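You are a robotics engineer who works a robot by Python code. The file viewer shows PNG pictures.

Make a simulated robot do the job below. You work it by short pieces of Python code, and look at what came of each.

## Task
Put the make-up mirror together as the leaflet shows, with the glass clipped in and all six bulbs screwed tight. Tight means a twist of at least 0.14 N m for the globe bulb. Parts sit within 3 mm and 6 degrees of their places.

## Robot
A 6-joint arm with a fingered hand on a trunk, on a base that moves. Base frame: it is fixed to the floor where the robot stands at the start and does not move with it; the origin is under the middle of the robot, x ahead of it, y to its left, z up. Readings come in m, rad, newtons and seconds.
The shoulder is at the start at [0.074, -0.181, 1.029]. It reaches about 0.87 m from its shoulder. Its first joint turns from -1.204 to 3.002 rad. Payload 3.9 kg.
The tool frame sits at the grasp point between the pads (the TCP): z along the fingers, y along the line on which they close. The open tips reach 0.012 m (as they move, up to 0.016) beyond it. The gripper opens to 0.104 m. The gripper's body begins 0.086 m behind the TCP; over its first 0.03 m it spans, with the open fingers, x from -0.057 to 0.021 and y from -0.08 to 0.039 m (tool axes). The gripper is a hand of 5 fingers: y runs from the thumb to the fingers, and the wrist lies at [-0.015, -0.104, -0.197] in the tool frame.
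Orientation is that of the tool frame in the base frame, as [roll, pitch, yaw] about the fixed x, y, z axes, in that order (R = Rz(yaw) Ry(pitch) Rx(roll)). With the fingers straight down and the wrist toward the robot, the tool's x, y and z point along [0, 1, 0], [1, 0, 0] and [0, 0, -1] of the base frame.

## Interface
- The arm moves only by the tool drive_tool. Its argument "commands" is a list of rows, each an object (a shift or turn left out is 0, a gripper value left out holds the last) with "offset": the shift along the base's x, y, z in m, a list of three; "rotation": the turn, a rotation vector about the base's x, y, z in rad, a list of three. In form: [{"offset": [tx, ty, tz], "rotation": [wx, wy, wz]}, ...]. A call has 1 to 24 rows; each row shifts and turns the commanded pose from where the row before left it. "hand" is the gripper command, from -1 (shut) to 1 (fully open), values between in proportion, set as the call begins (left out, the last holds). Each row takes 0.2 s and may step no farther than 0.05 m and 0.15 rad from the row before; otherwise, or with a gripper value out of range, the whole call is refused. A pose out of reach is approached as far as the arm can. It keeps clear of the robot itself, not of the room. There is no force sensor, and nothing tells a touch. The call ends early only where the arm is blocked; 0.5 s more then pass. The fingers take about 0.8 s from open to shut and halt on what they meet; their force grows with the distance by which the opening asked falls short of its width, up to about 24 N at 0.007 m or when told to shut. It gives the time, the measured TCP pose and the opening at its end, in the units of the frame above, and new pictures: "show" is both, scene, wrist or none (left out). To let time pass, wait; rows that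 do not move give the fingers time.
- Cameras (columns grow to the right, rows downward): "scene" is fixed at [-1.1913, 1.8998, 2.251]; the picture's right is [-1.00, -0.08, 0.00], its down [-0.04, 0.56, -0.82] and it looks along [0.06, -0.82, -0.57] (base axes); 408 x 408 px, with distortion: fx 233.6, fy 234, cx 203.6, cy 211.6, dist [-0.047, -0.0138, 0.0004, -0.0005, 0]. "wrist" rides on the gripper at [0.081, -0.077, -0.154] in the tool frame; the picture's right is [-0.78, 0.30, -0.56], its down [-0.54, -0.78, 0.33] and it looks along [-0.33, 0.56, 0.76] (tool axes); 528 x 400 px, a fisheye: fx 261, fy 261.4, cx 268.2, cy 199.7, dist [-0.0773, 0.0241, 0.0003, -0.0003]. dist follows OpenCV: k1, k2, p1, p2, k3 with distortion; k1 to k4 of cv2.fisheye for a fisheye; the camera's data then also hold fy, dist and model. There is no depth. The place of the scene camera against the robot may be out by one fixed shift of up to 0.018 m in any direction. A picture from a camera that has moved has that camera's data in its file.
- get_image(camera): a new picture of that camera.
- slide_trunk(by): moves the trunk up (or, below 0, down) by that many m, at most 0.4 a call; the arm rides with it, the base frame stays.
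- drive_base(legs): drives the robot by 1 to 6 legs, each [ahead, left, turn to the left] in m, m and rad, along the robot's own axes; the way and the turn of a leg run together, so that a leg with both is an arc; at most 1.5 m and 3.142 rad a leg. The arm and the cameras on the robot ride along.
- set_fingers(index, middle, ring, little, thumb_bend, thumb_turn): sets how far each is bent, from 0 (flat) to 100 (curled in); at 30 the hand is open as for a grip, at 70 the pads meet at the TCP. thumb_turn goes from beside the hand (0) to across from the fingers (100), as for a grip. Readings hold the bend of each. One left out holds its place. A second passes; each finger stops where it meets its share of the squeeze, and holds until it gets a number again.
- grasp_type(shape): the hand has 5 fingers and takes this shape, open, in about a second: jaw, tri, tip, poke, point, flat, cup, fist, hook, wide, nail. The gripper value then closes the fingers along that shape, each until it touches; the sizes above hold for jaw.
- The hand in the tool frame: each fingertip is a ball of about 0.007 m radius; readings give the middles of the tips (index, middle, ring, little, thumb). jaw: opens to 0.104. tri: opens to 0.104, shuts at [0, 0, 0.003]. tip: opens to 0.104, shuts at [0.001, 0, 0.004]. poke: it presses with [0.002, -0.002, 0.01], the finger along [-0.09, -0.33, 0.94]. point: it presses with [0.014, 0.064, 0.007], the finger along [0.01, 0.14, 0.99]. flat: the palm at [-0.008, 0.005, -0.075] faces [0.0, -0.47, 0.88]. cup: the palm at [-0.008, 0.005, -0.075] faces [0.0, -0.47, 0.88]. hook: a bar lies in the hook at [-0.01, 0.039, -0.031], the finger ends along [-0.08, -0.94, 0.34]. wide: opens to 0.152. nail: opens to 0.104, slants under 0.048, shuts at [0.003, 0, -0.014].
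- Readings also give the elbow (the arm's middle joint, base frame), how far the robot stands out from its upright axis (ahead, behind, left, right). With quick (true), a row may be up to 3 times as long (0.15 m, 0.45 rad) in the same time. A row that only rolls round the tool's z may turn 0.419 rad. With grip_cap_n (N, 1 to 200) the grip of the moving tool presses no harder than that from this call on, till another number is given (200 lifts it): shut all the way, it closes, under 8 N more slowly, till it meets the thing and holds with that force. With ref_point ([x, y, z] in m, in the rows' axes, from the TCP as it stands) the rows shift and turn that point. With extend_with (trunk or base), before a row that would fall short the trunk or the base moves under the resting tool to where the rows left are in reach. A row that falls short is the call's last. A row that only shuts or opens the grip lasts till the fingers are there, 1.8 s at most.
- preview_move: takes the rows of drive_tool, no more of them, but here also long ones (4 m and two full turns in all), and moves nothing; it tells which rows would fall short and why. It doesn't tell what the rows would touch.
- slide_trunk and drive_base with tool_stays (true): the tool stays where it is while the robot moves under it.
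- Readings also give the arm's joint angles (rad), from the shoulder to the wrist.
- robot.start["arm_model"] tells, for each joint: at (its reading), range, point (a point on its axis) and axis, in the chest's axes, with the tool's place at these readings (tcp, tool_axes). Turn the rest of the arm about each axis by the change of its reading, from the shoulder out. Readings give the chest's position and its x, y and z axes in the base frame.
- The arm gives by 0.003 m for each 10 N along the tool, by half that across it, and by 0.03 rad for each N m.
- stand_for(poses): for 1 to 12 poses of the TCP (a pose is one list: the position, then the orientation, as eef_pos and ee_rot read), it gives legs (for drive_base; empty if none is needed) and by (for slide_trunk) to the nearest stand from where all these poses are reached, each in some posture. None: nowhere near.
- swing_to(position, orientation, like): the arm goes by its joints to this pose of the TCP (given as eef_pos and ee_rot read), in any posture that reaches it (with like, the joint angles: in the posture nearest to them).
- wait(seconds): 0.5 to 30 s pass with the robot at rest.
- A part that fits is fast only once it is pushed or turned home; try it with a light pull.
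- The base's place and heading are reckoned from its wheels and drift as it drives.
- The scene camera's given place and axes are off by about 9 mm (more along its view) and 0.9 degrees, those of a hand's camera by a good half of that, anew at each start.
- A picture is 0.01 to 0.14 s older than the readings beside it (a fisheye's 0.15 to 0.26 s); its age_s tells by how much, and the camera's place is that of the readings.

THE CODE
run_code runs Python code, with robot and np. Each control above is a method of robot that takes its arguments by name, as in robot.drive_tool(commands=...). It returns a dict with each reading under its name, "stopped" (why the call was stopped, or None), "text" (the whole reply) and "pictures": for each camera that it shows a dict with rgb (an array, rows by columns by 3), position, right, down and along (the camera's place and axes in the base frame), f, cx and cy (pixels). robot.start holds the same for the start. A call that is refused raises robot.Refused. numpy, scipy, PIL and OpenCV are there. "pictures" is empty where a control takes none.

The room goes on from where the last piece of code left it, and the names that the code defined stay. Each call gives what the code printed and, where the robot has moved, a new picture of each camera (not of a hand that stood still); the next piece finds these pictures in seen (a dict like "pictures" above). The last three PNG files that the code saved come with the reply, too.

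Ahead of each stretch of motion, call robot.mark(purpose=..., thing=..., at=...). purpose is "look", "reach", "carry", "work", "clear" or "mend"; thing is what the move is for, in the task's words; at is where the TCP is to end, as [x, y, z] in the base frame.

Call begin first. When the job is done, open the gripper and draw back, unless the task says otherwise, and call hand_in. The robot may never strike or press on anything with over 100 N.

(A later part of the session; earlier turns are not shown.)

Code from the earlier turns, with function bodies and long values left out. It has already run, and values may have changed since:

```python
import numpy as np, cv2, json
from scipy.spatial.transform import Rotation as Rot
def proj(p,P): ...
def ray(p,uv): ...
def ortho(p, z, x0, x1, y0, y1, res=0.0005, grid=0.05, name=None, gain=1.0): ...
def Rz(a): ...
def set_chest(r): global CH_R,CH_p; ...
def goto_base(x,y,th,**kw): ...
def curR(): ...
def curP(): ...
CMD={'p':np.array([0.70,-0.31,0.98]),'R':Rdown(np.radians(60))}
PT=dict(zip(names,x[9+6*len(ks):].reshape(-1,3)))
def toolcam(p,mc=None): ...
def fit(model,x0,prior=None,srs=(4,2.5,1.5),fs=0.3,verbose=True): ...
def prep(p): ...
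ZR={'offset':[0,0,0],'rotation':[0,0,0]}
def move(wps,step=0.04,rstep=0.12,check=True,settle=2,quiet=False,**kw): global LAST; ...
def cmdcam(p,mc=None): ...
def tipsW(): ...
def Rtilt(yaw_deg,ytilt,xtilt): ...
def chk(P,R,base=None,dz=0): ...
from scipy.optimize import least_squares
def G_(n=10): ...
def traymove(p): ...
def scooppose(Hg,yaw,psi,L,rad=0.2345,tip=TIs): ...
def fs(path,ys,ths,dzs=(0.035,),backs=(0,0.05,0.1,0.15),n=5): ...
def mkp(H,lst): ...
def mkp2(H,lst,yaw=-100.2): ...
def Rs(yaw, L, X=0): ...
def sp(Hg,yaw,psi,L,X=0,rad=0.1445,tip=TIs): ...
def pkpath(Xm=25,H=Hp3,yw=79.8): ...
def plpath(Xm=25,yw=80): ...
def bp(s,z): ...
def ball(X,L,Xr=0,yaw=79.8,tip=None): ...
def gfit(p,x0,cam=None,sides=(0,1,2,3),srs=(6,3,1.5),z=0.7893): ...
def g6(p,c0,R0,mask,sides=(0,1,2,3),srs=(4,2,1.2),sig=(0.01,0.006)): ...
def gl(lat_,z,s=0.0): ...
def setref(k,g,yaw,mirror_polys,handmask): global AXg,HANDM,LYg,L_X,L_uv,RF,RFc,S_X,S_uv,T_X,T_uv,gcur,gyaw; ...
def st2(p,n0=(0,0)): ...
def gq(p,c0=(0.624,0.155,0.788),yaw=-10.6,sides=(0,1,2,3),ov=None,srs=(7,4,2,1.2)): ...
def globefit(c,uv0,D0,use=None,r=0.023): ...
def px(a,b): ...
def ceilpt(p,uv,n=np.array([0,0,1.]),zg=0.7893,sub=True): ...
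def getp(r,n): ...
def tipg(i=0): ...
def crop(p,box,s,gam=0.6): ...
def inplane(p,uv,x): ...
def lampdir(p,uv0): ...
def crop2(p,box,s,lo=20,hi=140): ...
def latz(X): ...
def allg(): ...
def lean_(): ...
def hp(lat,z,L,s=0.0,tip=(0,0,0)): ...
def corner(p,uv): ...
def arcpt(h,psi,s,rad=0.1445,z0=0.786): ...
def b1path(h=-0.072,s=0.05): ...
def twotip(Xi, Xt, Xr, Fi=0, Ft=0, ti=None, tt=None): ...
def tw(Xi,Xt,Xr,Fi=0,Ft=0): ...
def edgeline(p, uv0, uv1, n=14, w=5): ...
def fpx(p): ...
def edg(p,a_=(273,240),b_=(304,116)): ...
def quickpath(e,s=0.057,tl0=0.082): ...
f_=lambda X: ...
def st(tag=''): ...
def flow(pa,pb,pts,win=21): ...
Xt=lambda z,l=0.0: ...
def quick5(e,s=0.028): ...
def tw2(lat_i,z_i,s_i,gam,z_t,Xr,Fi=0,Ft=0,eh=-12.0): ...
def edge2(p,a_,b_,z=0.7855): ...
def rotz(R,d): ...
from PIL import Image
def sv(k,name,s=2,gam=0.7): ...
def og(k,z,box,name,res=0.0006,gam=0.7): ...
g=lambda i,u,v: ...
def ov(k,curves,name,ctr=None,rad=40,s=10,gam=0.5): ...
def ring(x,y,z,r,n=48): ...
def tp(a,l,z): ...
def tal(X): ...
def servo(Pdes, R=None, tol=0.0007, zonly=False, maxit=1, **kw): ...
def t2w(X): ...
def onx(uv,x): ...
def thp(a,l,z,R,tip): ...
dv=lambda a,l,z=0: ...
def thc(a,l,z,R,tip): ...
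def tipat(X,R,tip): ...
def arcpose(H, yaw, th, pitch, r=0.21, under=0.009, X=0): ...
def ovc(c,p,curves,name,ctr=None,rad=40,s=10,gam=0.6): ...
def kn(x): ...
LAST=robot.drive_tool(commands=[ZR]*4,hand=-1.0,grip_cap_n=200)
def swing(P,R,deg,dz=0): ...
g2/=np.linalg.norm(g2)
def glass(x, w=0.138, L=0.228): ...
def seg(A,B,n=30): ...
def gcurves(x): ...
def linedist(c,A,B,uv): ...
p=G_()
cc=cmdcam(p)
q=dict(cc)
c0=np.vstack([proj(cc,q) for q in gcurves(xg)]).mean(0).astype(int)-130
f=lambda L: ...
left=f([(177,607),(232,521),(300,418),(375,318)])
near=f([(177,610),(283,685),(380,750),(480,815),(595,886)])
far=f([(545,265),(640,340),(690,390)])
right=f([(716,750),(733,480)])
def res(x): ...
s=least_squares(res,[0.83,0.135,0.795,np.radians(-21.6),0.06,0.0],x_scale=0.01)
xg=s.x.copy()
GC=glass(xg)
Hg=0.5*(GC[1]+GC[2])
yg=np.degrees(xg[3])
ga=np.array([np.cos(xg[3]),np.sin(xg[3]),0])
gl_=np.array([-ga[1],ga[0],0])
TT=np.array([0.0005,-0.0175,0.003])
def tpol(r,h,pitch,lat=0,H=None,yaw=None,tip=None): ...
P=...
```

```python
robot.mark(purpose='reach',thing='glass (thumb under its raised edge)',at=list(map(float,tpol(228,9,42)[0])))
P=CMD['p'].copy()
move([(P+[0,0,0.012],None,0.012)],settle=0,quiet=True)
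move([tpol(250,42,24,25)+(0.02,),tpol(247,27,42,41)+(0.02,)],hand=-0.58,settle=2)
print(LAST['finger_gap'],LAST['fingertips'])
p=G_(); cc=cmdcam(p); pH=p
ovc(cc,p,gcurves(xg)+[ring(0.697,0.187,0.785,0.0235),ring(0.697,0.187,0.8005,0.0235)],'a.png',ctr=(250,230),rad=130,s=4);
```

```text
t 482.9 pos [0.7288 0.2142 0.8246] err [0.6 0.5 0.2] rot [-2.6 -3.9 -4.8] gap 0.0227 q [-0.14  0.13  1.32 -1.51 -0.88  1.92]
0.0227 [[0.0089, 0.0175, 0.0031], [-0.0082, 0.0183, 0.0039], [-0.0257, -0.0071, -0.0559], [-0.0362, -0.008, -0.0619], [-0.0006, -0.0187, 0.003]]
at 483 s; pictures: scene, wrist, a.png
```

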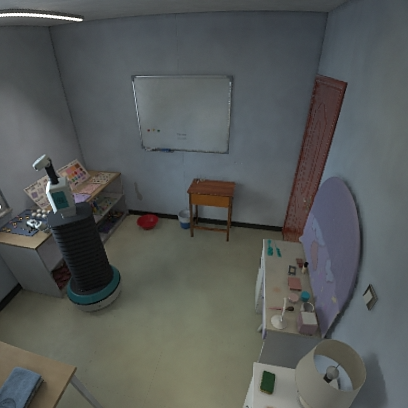

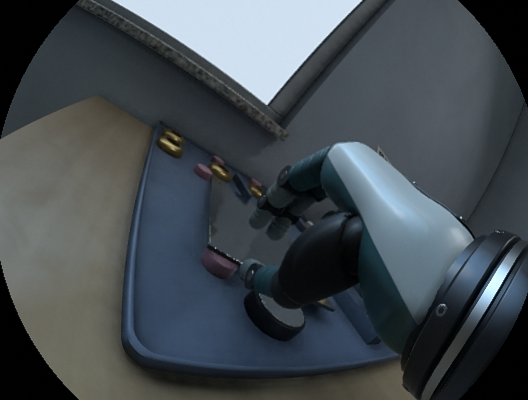

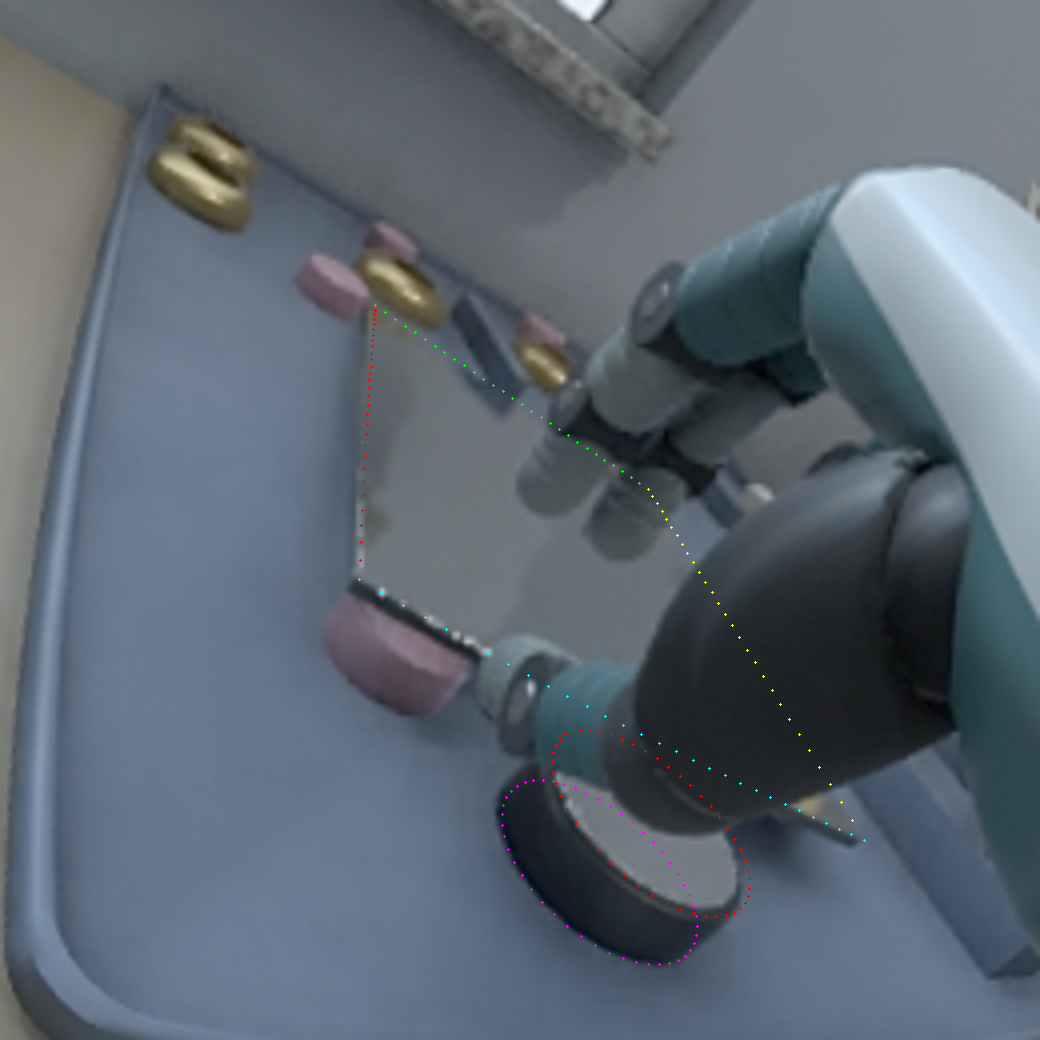

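```python
TT=np.array([-0.0004,-0.0185,0.003])
move([tpol(246,17,42,41)+(0.01,),tpol(246,10.8,42,41)+(0.006,),tpol(246,10.8,42,0)+(0.009,)],settle=2)
print(LAST['finger_gap'],LAST['fingertips'][4],np.round(tipsW()[[0,1,4]],4))
p=G_(); cc=cmdcam(p)
ovc(cc,p,gcurves(xg),'a.png',ctr=(250,230),rad=130,s=4);
```

```text
t 485.0 pos [0.7143 0.1767 0.8094] err [0.4 0.5 0.5] rot [-2.6 -3.9 -4.8] gap 0.0227 q [-0.22  0.2   1.32 -1.51 -0.87  2.02]
0.0227 [-0.0006, -0.0187, 0.003] [[0.7316 0.1794 0.8189]
 [0.7263 0.1631 0.8188]
 [0.7031 0.1805 0.7946]]
at 485 s; pictures: scene, wrist, a.png
```

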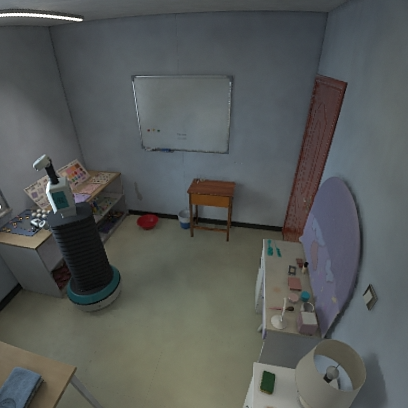

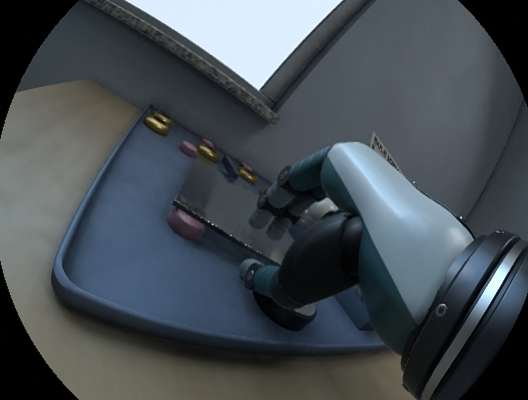

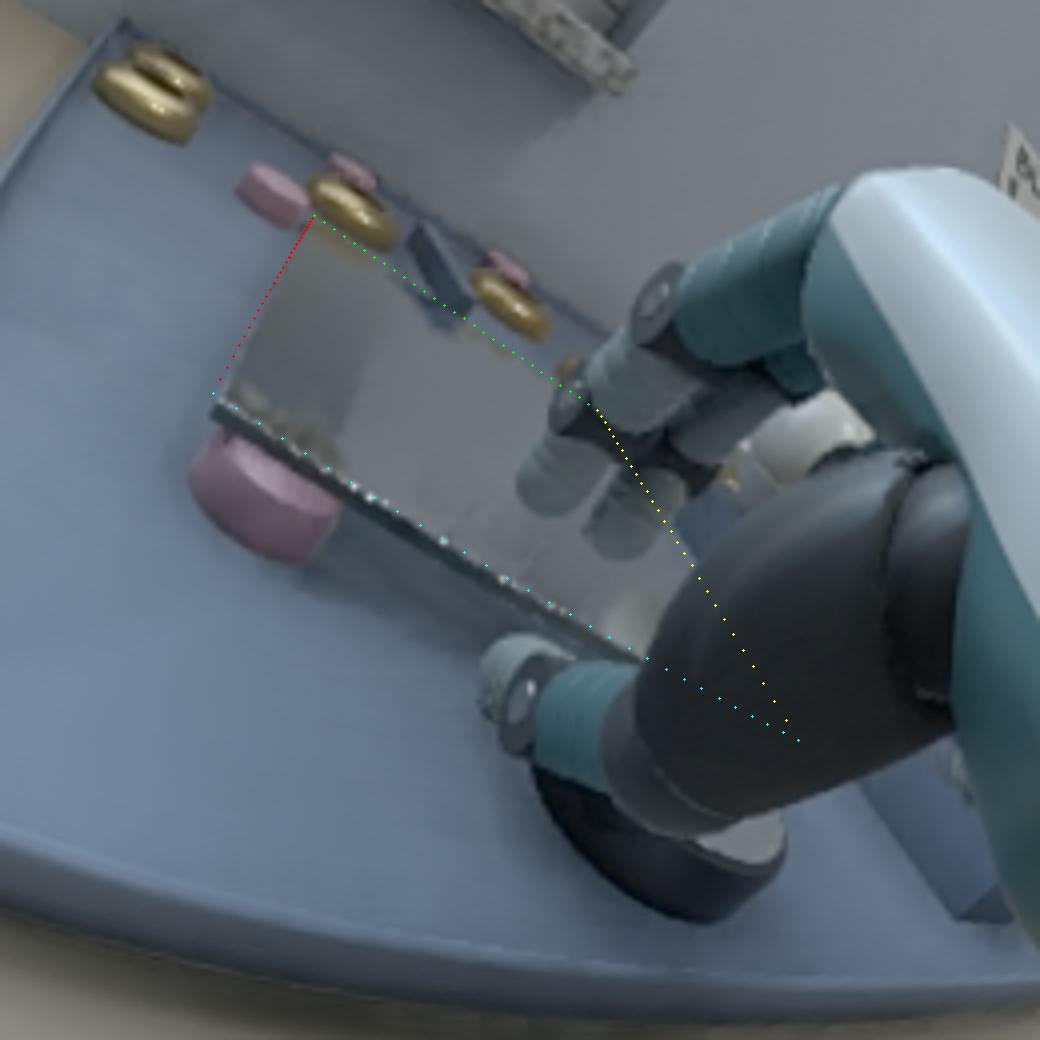

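```python
move([tpol(237,9.0,42)+(0.009,),tpol(223,8.8,42)+(0.004,)],settle=2)
print(LAST['finger_gap'],LAST['fingertips'][4],np.round(tipsW()[[0,1,4]],4))
p=G_(); cc=cmdcam(p)
ovc(cc,p,gcurves(xg),'a.png',ctr=(250,230),rad=100,s=5);
```

```text
t 487.1 pos [0.7339 0.167  0.8067] err [-1.4 -0.8 -0.2] rot [-1.1 -0.1 -3.8] gap 0.0245 q [-0.18  0.23  1.27 -1.48 -0.85  2.04]
0.0245 [-0.0002, -0.0192, 0.0016] [[0.7512 0.1697 0.8161]
 [0.7459 0.1534 0.8161]
 [0.7216 0.1717 0.7927]]
at 487 s; pictures: scene, wrist, a.png
```

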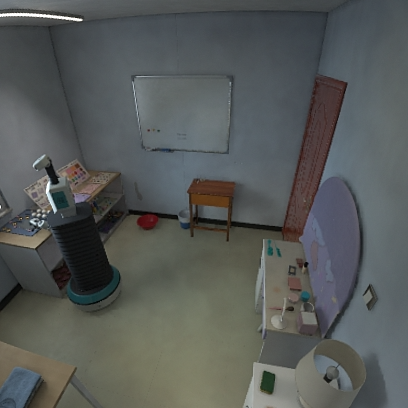

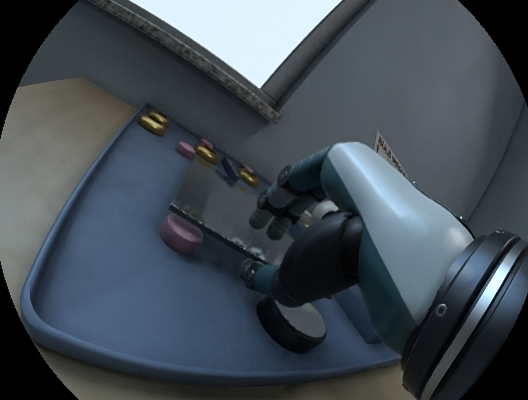

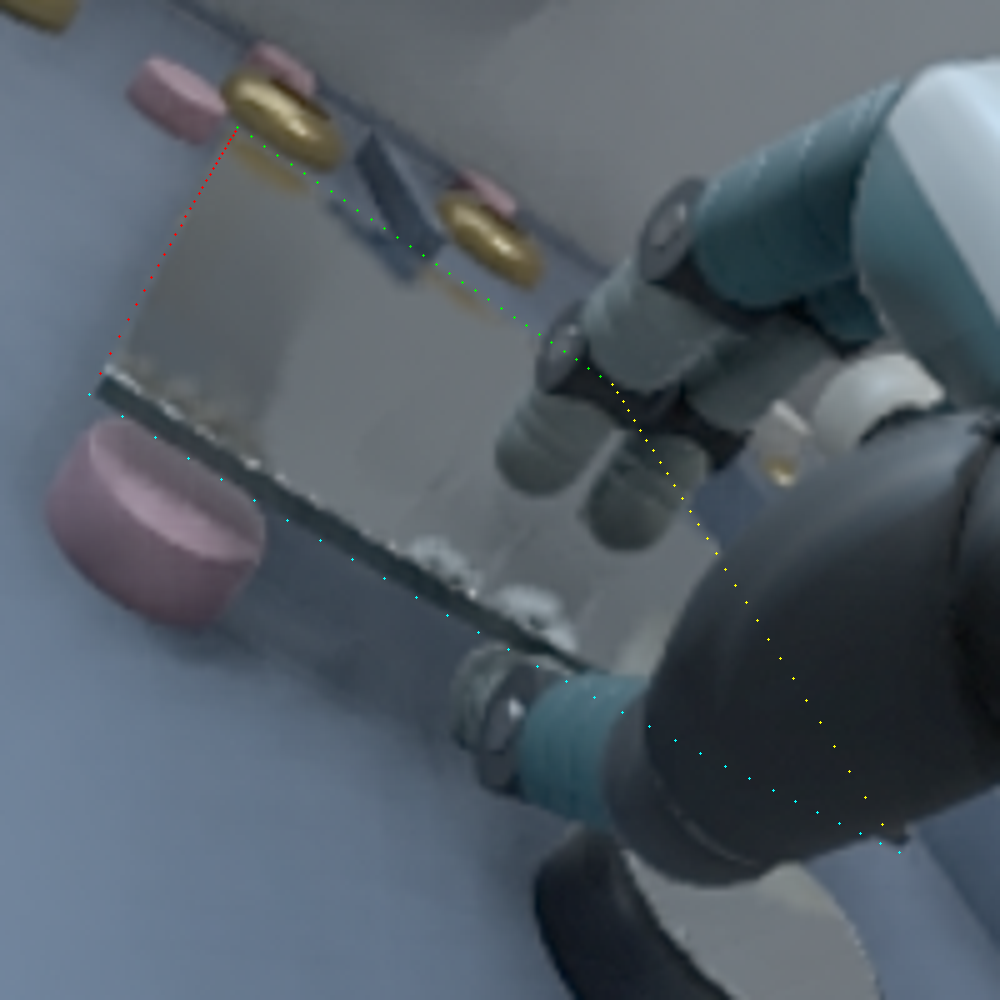

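```python
robot.mark(purpose='work',thing='glass (tilt it up on its far edge)',at=list(map(float,tpol(211,130,50)[0])))
move([tpol(221,16,42)+(0.008,),tpol(218,30,43)+(0.014,),tpol(214.5,55,45)+(0.014,),tpol(212.5,80,47)+(0.015,),tpol(211.5,106,48.5)+(0.015,),tpol(211,130,50)+(0.015,)],settle=2)
print(LAST['finger_gap'],LAST['fingertips'],np.round(tipsW()[[0,1,4]],4))
p=G_(); cc=cmdcam(p)
def gpose(H,yaw,th,t=0.004):
    a=np.array([np.cos(np.radians(yaw)),np.sin(np.radians(yaw)),0]); T=np.radians(th); u=-a*np.cos(T)+np.array([0,0,np.sin(T)]); n=a*np.sin(T)+np.array([0,0,np.cos(T)])
    return np.r_[H+u*0.114+n*t,np.radians(yaw),T,0]
ovc(cc,p,gcurves(gpose(Hg+[0,0,0.0015],yg,40)),'a.png',ctr=(250,220),rad=150,s=3);
```

```text
t 489.8 pos [0.786  0.1464 0.9293] err [ 0.1 -1.3 -0.3] rot [-0.9  0.4 -1.8] gap 0.0216 q [-0.16  0.38  1.52 -1.29 -0.91  1.8 ]
0.0216 [[0.0089, 0.0175, 0.0031], [-0.0082, 0.0183, 0.0039], [-0.0257, -0.0071, -0.0559], [-0.0362, -0.008, -0.0619], [-0.0007, -0.0185, 0.003]] [[0.802  0.1496 0.9407]
 [0.7967 0.1333 0.9408]
 [0.7768 0.1493 0.9132]]
at 490 s; pictures: scene, wrist, a.png
```

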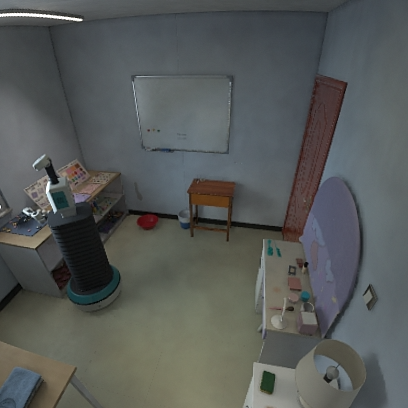

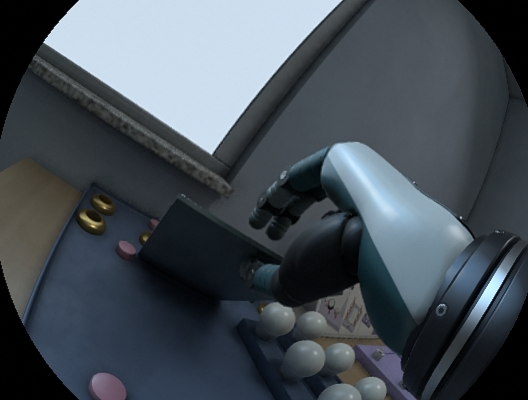

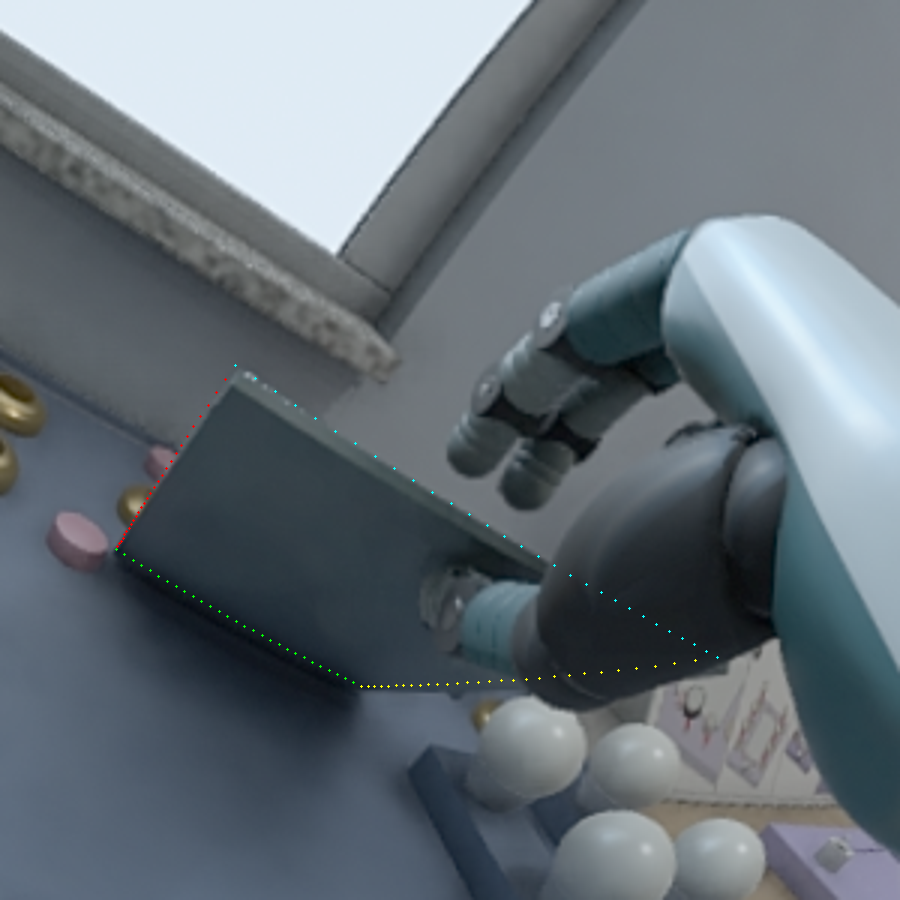

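```python
P=CMD['p'].copy(); R=CMD['R'].copy()
Rn_=Rtilt(yg,np.sin(np.radians(48.5)),0)
LAST=robot.drive_tool(commands=[ZR],hand=-1.0,grip_cap_n=22) if False else LAST
move([(P-R[:,1]*0.003,Rn_)],hand=-1.0,grip_cap_n=22,settle=4)
print(LAST['finger_gap'],LAST['bend'],LAST['fingertips'])
p=G_(); cc=cmdcam(p)
ovc(cc,p,gcurves(gpose(Hg+[0,0,0.0015],yg,41.5)),'a.png',ctr=(250,220),rad=125,s=4);
```

```text
t 492.1 pos [0.7853 0.1466 0.9274] err [ 1.2 -1.9  0.1] rot [ 2.  -3.1  2.2] gap 0.003 q [-0.16  0.38  1.53 -1.25 -0.91  1.77]
0.003 [71.0, 72.0, 100.0, 100.0, 66.0, 100.0] [[0.0021, 0.002, 0.0027], [-0.0099, 0.0023, 0.0021], [-0.0252, -0.0057, -0.0645], [-0.0363, -0.0065, -0.0693], [-0.0004, -0.0104, 0.0015]]
at 492 s; pictures: scene, wrist, a.png
```

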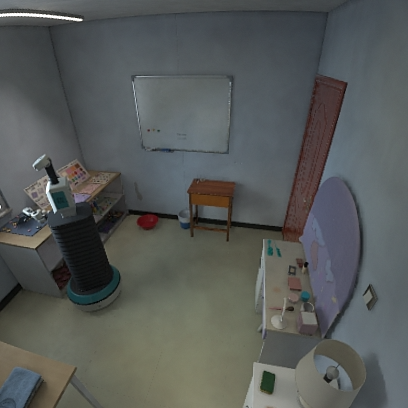

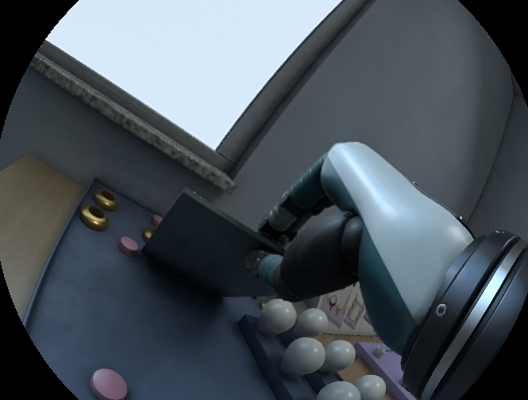

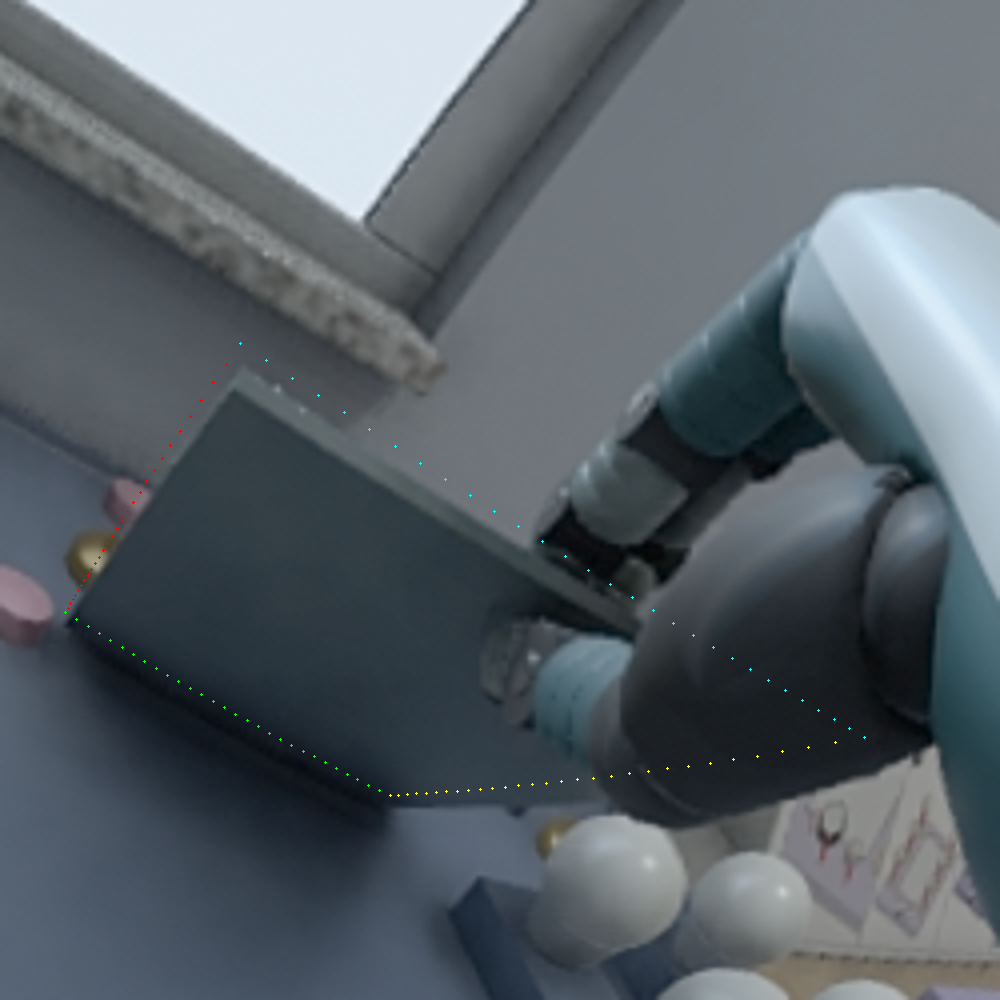

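```python
Hf=np.array([0.7255,-0.3995,0.7975])
def platepose(H,yaw,th,dz=0):
    # rigid grip: TCP 0.2125 from hinge along plate, plate underside at tool y=-0.0063
    a=np.array([np.cos(np.radians(yaw)),np.sin(np.radians(yaw)),0]); T=np.radians(th); u=-a*np.cos(T)+np.array([0,0,np.sin(T)]); n=a*np.sin(T)+np.array([0,0,np.cos(T)])
    return (H+u*0.213+n*0.0063+[0,0,dz],Rtilt(yaw,np.sin(np.radians(88.5-th)),0))
print(platepose(Hg+[0,0,0.0015],yg,40)[0]-CMD['p'])
place=[platepose(Hf+[-0.02,0,0],-10,88,0.10),platepose(Hf,-10,88),platepose(Hf,-10,65),platepose(Hf,-10,40),tpol(212,60,48,H=Hf,yaw=-10),tpol(218,14,42,H=Hf,yaw=-10),tpol(245,14,42,H=Hf,yaw=-10),(np.array([0.61,-0.38,0.81]),Rtilt(-10,0,0))]
r2=fs(place,(-0.3,-0.25,-0.2,-0.15,-0.1,-0.05,0.0,0.05,0.1),(0.0,0.2,0.35,0.5,0.65,0.8),(0.0,0.035),(0,0.04,0.08,0.12,0.16,0.2,0.24),n=10)
for a_ in [platepose(Hg,yg,65),platepose(Hg,yg,88),platepose(Hg-ga*0.03,yg,88,0.05),(np.array([0.845,0.138,1.11]),Rtilt(-2,0,0))]: print(np.round(a_[0],3),chk(*a_))
```

```text
[-0.0007 -0.0002 -0.0006]
(0.4, array([-0.094, -0.2  ,  0.65 ]), 0.0)
(0.37, array([-0.1 , -0.25,  0.8 ]), 0.0)
(0.37, array([-0.088, -0.15 ,  0.65 ]), 0.035)
(0.37, array([-0.002, -0.1  ,  0.5  ]), 0.035)
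(0.36, array([-0.1 , -0.25,  0.8 ]), 0.035)
(0.36, array([-0.088, -0.15 ,  0.65 ]), 0.0)
(0.35, array([-0.094, -0.2  ,  0.65 ]), 0.035)
(0.33, array([-0.054, -0.2  ,  0.65 ]), 0.0)
(0.33, array([-0.048, -0.15 ,  0.65 ]), 0.035)
(0.33, array([-0.042, -0.1  ,  0.5  ]), 0.0)
[0.853 0.121 0.979] (np.float64(0.69), array([ 0.1 ,  0.59,  0.  ,  1.65, -0.3 , -1.15,  1.1 ]))
[0.93  0.09  0.997] (np.float64(0.6), array([ 0.64,  0.64,  0.  ,  1.1 ,  0.13, -1.29,  0.65]))
[0.902 0.101 1.047] (np.float64(0.52), array([ 0.58,  0.69,  0.  ,  1.36,  0.18, -1.49,  0.7 ]))
[0.845 0.138 1.11 ] (np.float64(0.39), array([ 0.44,  0.9 ,  0.  ,  1.76,  0.56, -1.61,  0.63]))
at 492 s; pictures: none, as the robot has not moved
```

```python
Hh=Hg+[0,0,0.0015]
def rotabout(P,R,H,axis,deg):
    Q=Rot.from_rotvec(np.asarray(axis)*np.radians(deg)).as_matrix(); return (H+Q@(P-H),Q@R)
P=CMD['p'].copy(); R=CMD['R'].copy()
robot.mark(purpose='carry',thing='glass',at=[0.70,-0.39,1.01])
wps=[]
for d in np.arange(6,48.1,6):
    Q,Rr=rotabout(P,R,Hh,gl_,d); wps.append((Q-ga*0.003*d/48,Rr))
Q,Rr=wps[-1]; print(np.round(Q,3),np.round(Rr[:,2],3))
wps+= [(Q+[0,0,0.004]-ga*0.001,Rr),(Q+[0,0,0.012]-ga*0.003,Rr)]
move(wps,settle=2)
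print(LAST['finger_gap'],LAST['bend'],LAST['fingertips'])
pG=p; p=G_(4); cc=cmdcam(p)
im=Image.new('RGB',(1600,800)); im.paste(crop(pG,(120,150,320,350),4,0.6),(0,0)); im.paste(crop(p,(120,150,320,350),4,0.6),(800,0)); im.save('a.png')
```

```text
[0.928 0.091 0.998] [ 0.008 -0.003 -1.   ]
t 495.5 pos [0.9256 0.0918 1.0117] err [-0.  -0.6  1.7] rot [ 1.  -0.2 -0.8] gap 0.0013 q [ 0.61  0.66  1.21  0.15 -1.36  0.68]
0.0013 [71.0, 71.0, 100.0, 100.0, 66.0, 100.0] [[0.0106, 0.0018, 0.0036], [-0.0108, 0.0036, 0.0033], [-0.0246, -0.004, -0.0666], [-0.0365, -0.005, -0.0711], [-0.0016, -0.0101, 0.0026]]
at 496 s; pictures: scene, wrist, a.png
```

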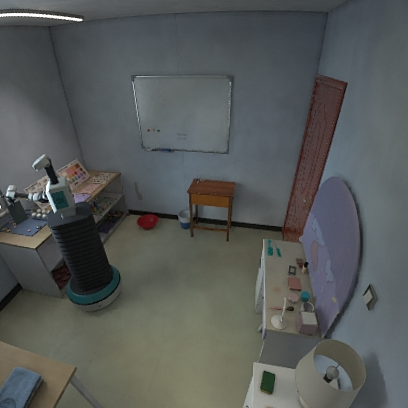

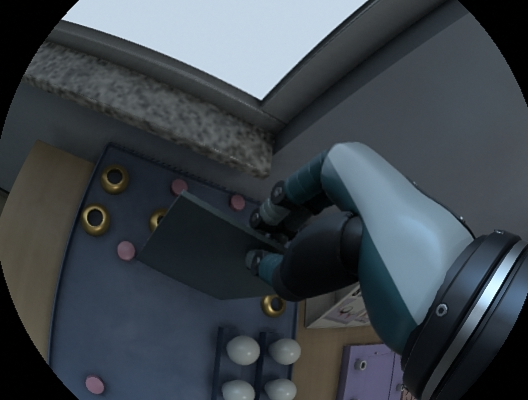

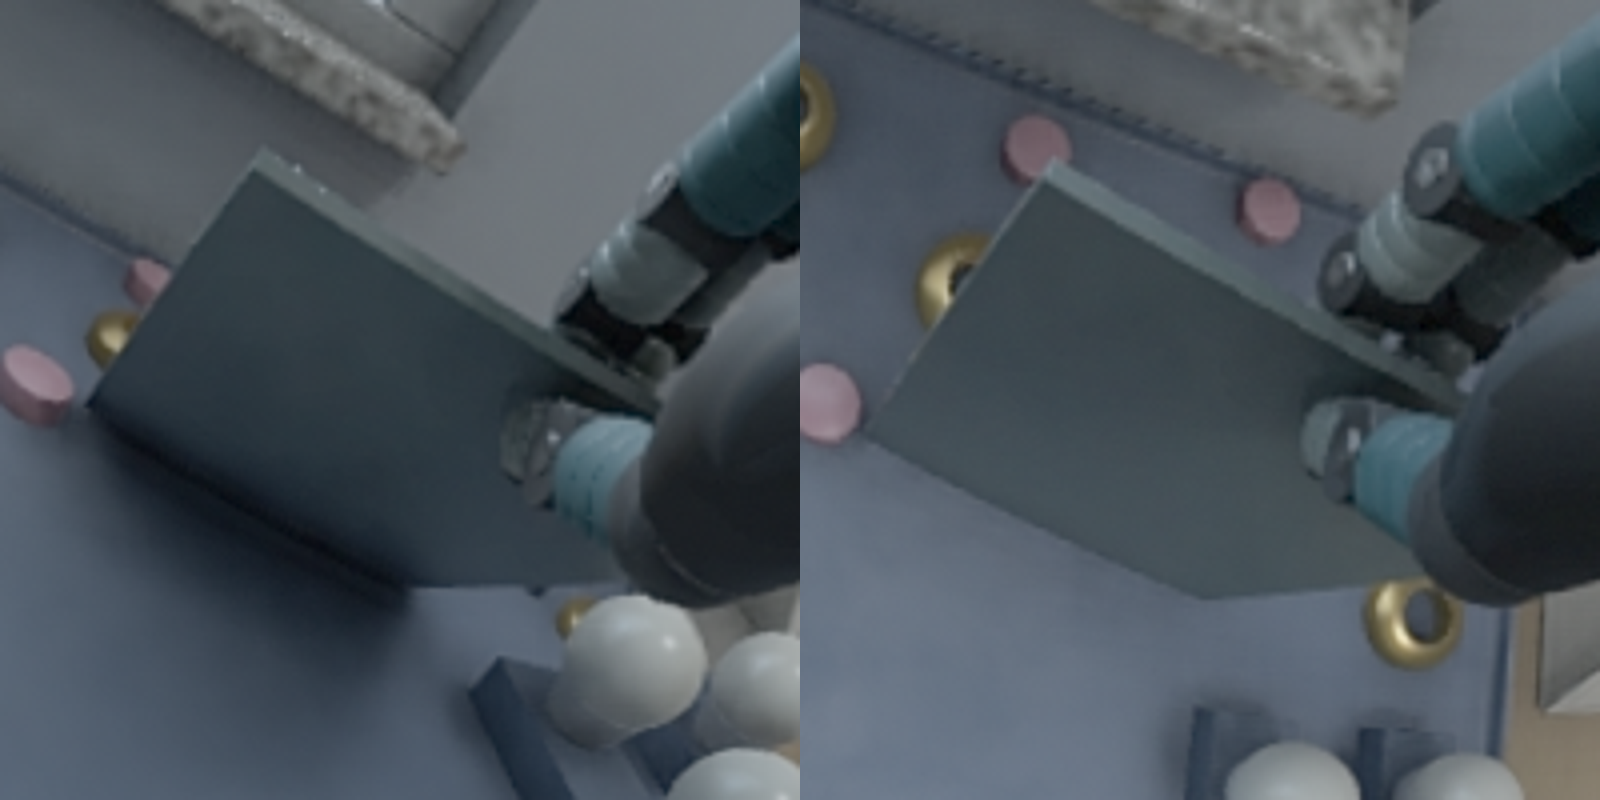

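```python
pA=p
R=CMD['R'].copy(); Rcar=Rz(np.radians(21.6-7.3))@R
Pcar=np.array([0.848,0.085,1.112])
print(chk(Pcar,Rcar))
P=CMD['p'].copy()
move([(P+[-0.008,0,0.018],Rz(0.02)@R,0.02),(np.array([0.872,0.088,1.095]),Rz(0.19)@R,0.028),(Pcar,Rcar,0.02)],settle=1)
p=G_(1); print(flow(pA,p,[(183.5,190),(136,258)],win=11), LAST['fingertips'][0],LAST['fingertips'][4])
d=np.linalg.norm(flow(pA,p,[(183.5,190)],win=11))
if d<6:
    r=goto_base(-0.002,-0.1,0.5); LAST=r
    CMD['p']=curP().copy(); CMD['R']=curR().copy(); Bv=np.array(LAST['robot x, y, heading']); set_chest(LAST)
    p=G_(4)
sv(p['k'],'a.png')
```

```text
(np.float64(0.32), array([ 0.28,  1.13,  0.  ,  1.76,  0.71, -1.46,  0.79]))
t 497.4 pos [0.8476 0.0839 1.1122] err [-0.4 -1.1  0.2] rot [-3.5 -3.4 -4.4] gap 0.0014 q [ 0.24  1.18  1.8   0.72 -1.45  0.85]
[[  1.387   -0.2892]
 [-29.774  -71.6158]] [0.007, 0.0016, 0.0026] [-0.0011, -0.0104, 0.0017]
t 501.5 stopped None pos [ 0.6721 -0.3856  1.1123] rot [3.129 0.004 1.394] gap 0.0019 q [ 0.24  1.18  0.    1.8   0.72 -1.46  0.85] bend [71.0, 72.0, 100.0, 100.0, 66.0, 100.0]
base [-0.0021, -0.115, 0.512] [0.499, 0.312, 0.295, 0.629]
at 502 s; pictures: scene, wrist, a.png
```

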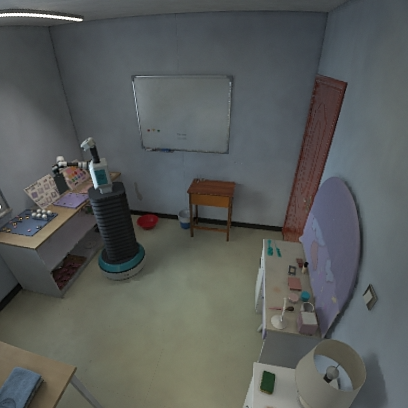

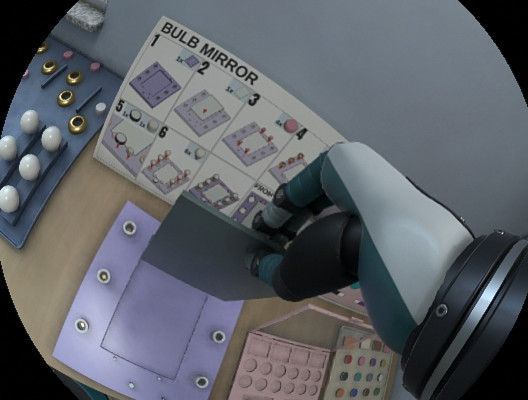

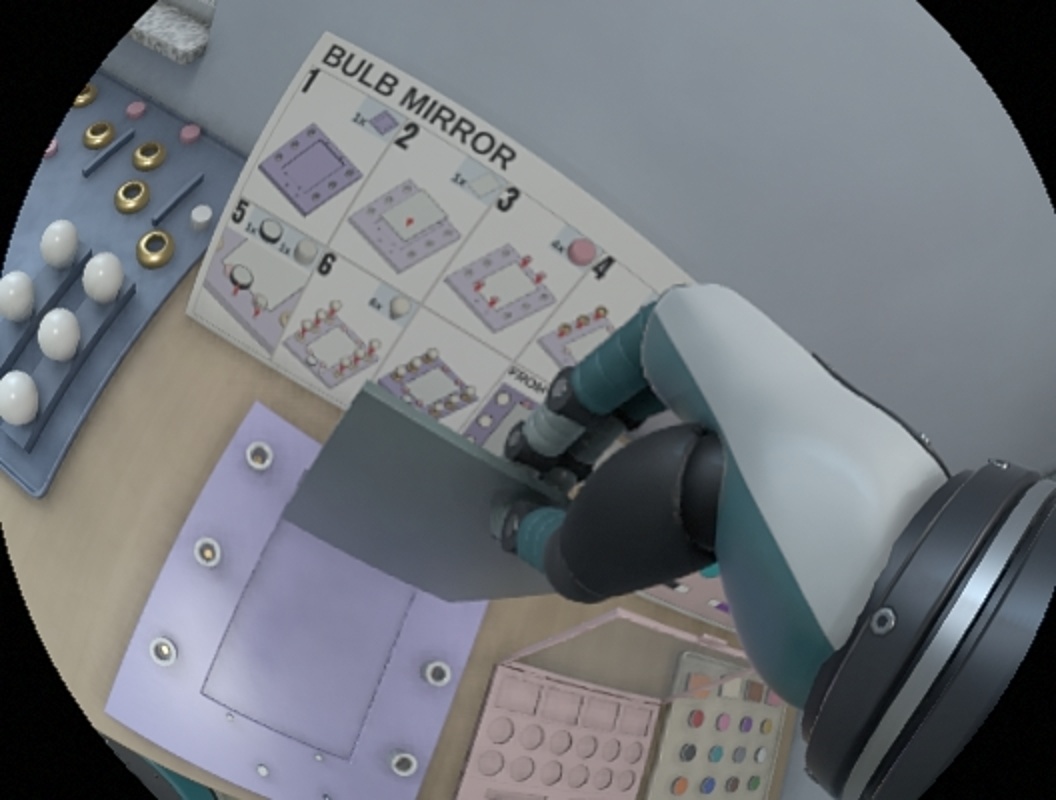

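```python
for k_,v_ in PT.items(): print(k_,np.round(v_,4))
p=G_(10); pF=p; print(p['k'])
crop(p,(40,190,260,400),5,0.8).save('a.png')
q=dict(cmdcam(p)); ortho(q,0.801,0.38,0.82,-0.58,-0.17,res=0.0004,name='b.png');
```

```text
A [0.5457 0.1319 0.8031]
B [0.6804 0.1096 0.8033]
C [0.9303 0.1374 0.8021]
D [0.9263 0.0313 0.8016]
L1 [ 0.5353 -0.2513  0.8275]
L2 [ 0.6315 -0.2679  0.826 ]
L3 [ 0.7288 -0.2846  0.8245]
R1 [ 0.4962 -0.4745  0.8273]
R2 [ 0.5917 -0.4909  0.8275]
b1 [0.5505 0.0738 0.843 ]
b2 [0.6192 0.0623 0.8427]
b3 [0.6879 0.0504 0.8436]
b4 [0.538  0.0001 0.8439]
b5 [ 0.6067 -0.0114  0.8436]
b6 [ 0.6751 -0.0229  0.8434]
btn [ 0.812  -0.066   0.8069]
c1 [ 0.7538 -0.0358  0.8058]
c2 [0.7751 0.0545 0.8027]
c3 [0.869  0.0605 0.8034]
c4 [0.868  0.1554 0.8064]
c5 [0.8548 0.263  0.8064]
c6 [0.9205 0.2437 0.8083]
dNL [0.5102 0.4538 0.7876]
fFL [ 0.7817 -0.263   0.8073]
fNL [ 0.456  -0.2066  0.8097]
fNR [ 0.4073 -0.4894  0.8132]
gFL [0.8085 0.2614 0.7965]
gFR [0.766  0.1266 0.8009]
gNL [0.5912 0.3298 0.7944]
gNR [0.5506 0.197  0.7953]
knob [ 0.8885 -0.0511  0.8029]
rFL [ 0.7377 -0.33    0.8119]
rFR [ 0.7132 -0.4693  0.8112]
rNL [ 0.5111 -0.29    0.8112]
rNR [ 0.4875 -0.4294  0.816 ]
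237
at 502 s; pictures: a.png, b.png
```

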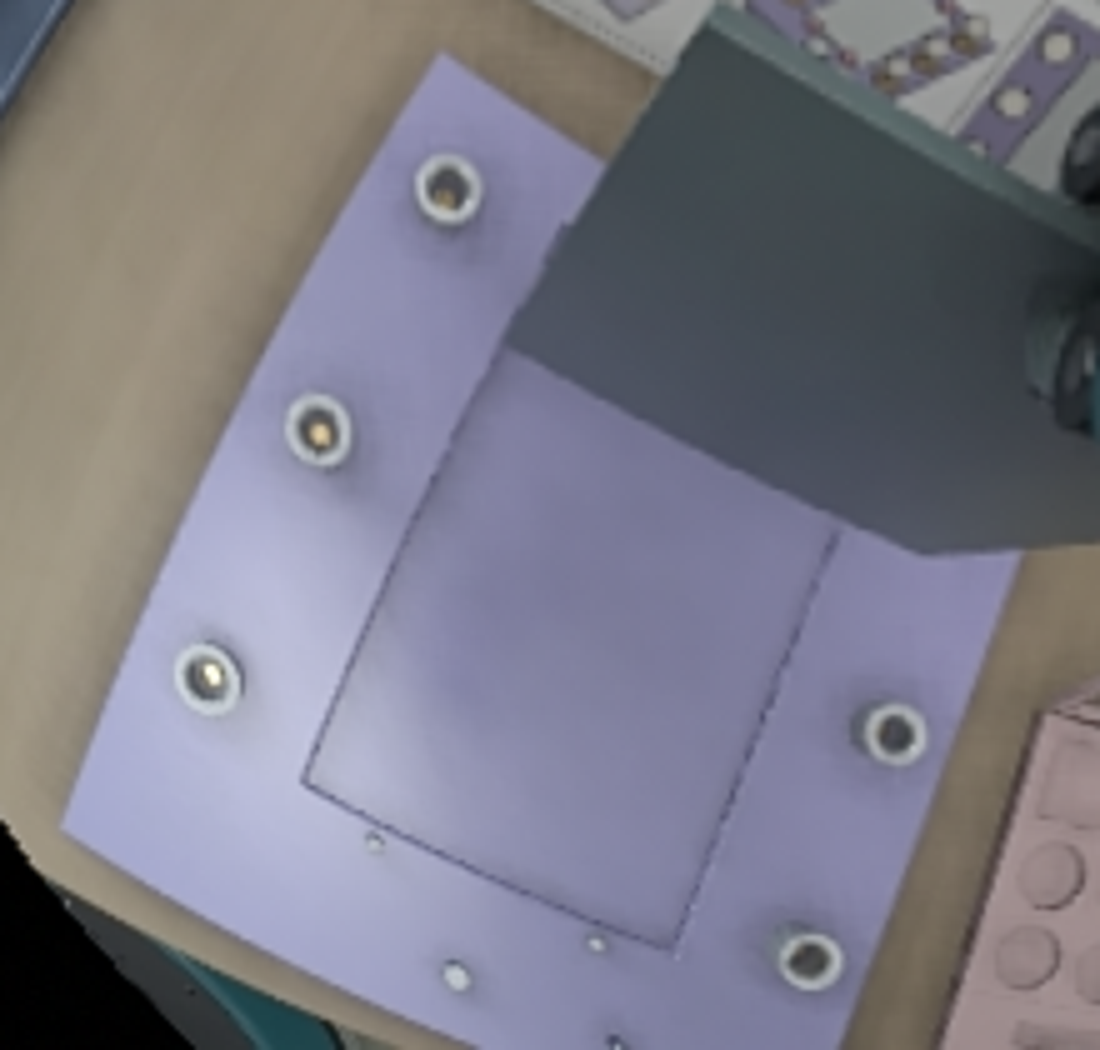

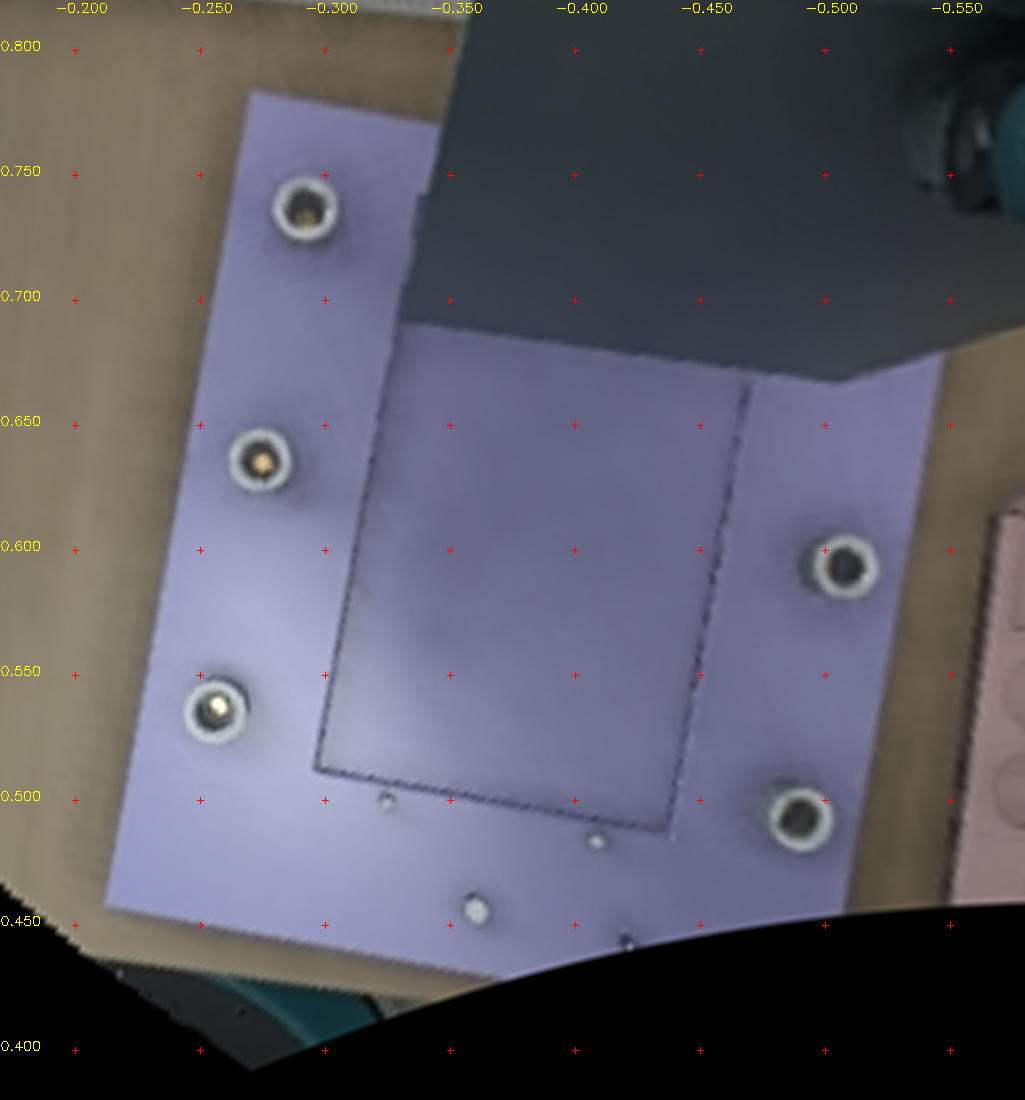

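```python
def plate_tool(x,w=0.138,L=0.228):
    # x: centre of the top (held) edge on the back face, in tool axes; rotvec. corners TL BL BR TR
    R=Rot.from_rotvec(x[3:6]).as_matrix()
    return np.array(x[:3])+np.array([[w/2,0,0],[w/2,0,L],[-w/2,0,L],[-w/2,0,0]])@R.T
def fitplate(p,x0,name=None,wprior=1.0):
    tc=prep(toolcam(p))
    def cur(x):
        C=plate_tool(x); return [seg(C[0],C[1],50),seg(C[1],C[2],40),seg(C[2],C[3],60),seg(C[0],C[3],50)]
    t=lambda n,a,b: (np.linspace(0,1,n)>=a)&(np.linspace(0,1,n)<=b)
    def model(x):
        c=cur(x); return [(tc,c[0],False,dict(use=t(50,0.03,0.97))),(tc,c[1],False,dict(use=t(40,0.04,0.96))),(tc,c[2],False,dict(use=t(60,0.03,0.45))),(tc,c[3],False,dict(use=t(50,0.02,0.3)))]
    def prior(x):
        R=Rot.from_rotvec(x[3:6]).as_matrix(); th=np.array(LAST['fingertips'][4]); return np.array([((th-x[:3])@R[:,1]+0.0041)/0.0005*wprior])
    x=fit(model,x0,prior,srs=(3,2,1.2))
    if name: ovc(tc,p,cur(x),name,ctr=(215,245),rad=85,s=6)
    return x
tc=toolcam(p)
f=lambda L: (np.array(L,float)+0.5)/5-0.5+[40,190]
pts=f([(708,28),(510,345),(925,553)])
s=least_squares(lambda x: np.r_[(proj(tc,plate_tool(x)[:3])-pts).ravel(),(x[1]+0.0063)*1000,linedist(tc,plate_tool(x)[0],plate_tool(x)[3],f([(1040,222)])),linedist(tc,plate_tool(x)[2],plate_tool(x)[3],f([(1090,545)]))],[0,-0.006,-0.015,0,0,0],x_scale=0.01); print(s.x,np.round(s.fun,1))
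xp=fitplate(p,s.x,'a.png'); print(np.round(xp,4)); print(np.round(plate_tool(xp),4))
```

```text
[-0.0031 -0.006  -0.0188  0.0137 -0.0187 -0.0329] [ 0.   0.  -0.6 -0.4  0.6  0.5  0.3 -0.2  0.1]
fit n 118 med px 0.076 inl 0.97
[-0.0023 -0.0064 -0.0195  0.0167 -0.0113 -0.0312]
[[ 0.0666 -0.0085 -0.0188]
 [ 0.064  -0.0123  0.2092]
 [-0.0739 -0.008   0.2076]
 [-0.0713 -0.0042 -0.0203]]
at 502 s; pictures: a.png
```

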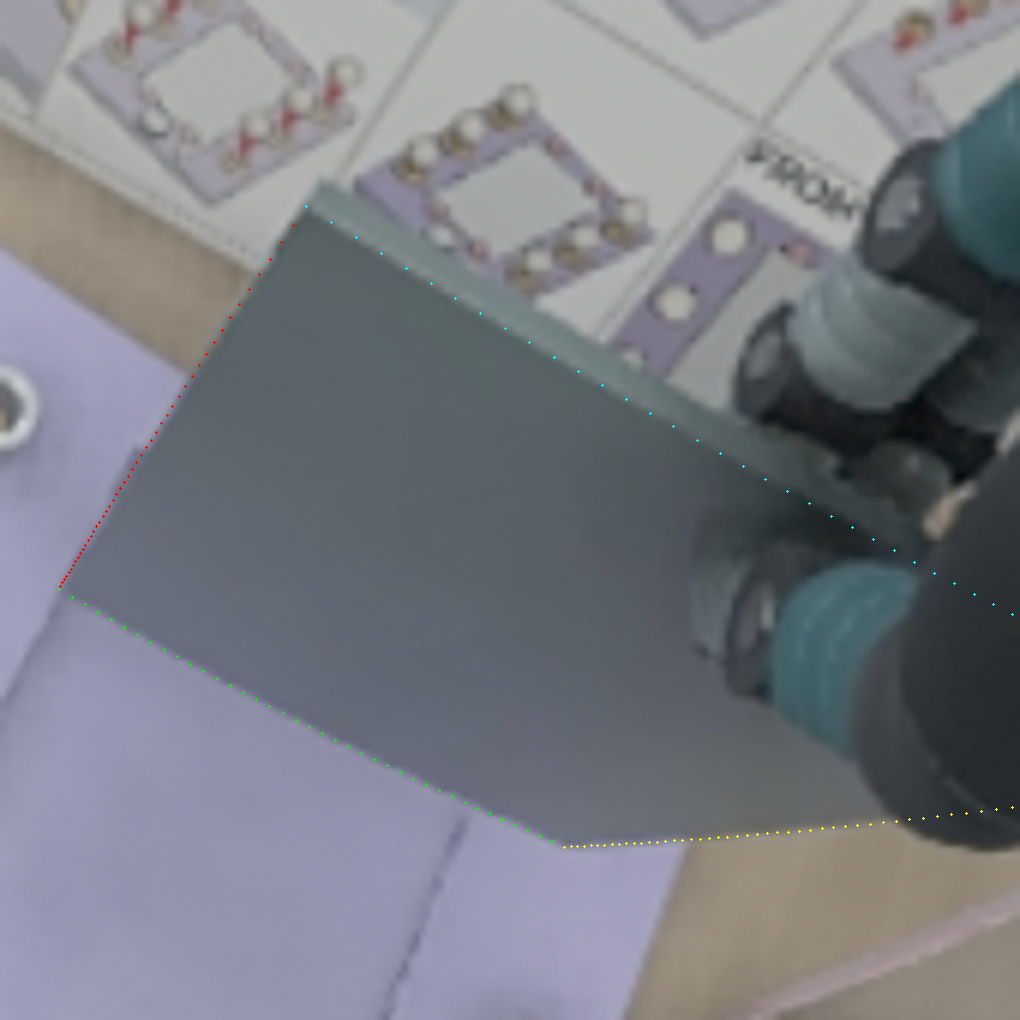

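```python
def plate_cmd(H,yaw,th,xp_=None):
    # H: centre of the lower edge of the back face; plate rises toward the robot at th deg
    xp_=xp if xp_ is None else xp_
    a=np.array([np.cos(np.radians(yaw)),np.sin(np.radians(yaw)),0]); l=np.array([-a[1],a[0],0]); T=np.radians(th); u=-a*np.cos(T)+np.array([0,0,np.sin(T)])
    Rw=np.stack([l,np.cross(-u,l),-u],1); Rp=Rot.from_rotvec(xp_[3:6]).as_matrix(); R=Rw@Rp.T
    C=plate_tool(xp_); b=0.5*(C[1]+C[2]); return (np.asarray(H)-R@b,R)
H1=np.array([0.7024,-0.402,0.838])
a_=plate_cmd(H1,-10.2,88.5); print(np.round(a_[0],4),chk(*a_),np.round(Rot.from_matrix(a_[1]@CMD['R'].T).as_rotvec(),3))
move([a_+(0.02,)],settle=3)
p=G_(10); print(p['k'])
xp2=fitplate(p,xp,None); print(np.round(plate_tool(xp2),4))
crop(p,(40,170,300,400),4,0.8).save('a.png')
q=dict(cmdcam(p)); ortho(q,0.805,0.38,0.82,-0.58,-0.17,res=0.0004,name='b.png');
```

```text
[ 0.7041 -0.3999  1.0467] (np.float64(0.48), array([ 0.29,  0.97,  0.  ,  1.58,  0.53, -1.32,  0.71])) [ 0.01  -0.033 -0.032]
t 503.1 pos [ 0.7038 -0.4002  1.0476] err [-0.3 -0.3  0.9] rot [-1.9  2.5  6. ] gap 0.0 q [ 0.28  0.98  1.6   0.54 -1.33  0.73]
238
fit n 121 med px 0.064 inl 1.0
[[ 0.0669 -0.0045 -0.0189]
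 [ 0.0672 -0.0114  0.209 ]
 [-0.0708 -0.0142  0.2091]
 [-0.0711 -0.0073 -0.0188]]
at 503 s; pictures: scene, wrist, a.png, b.png
```

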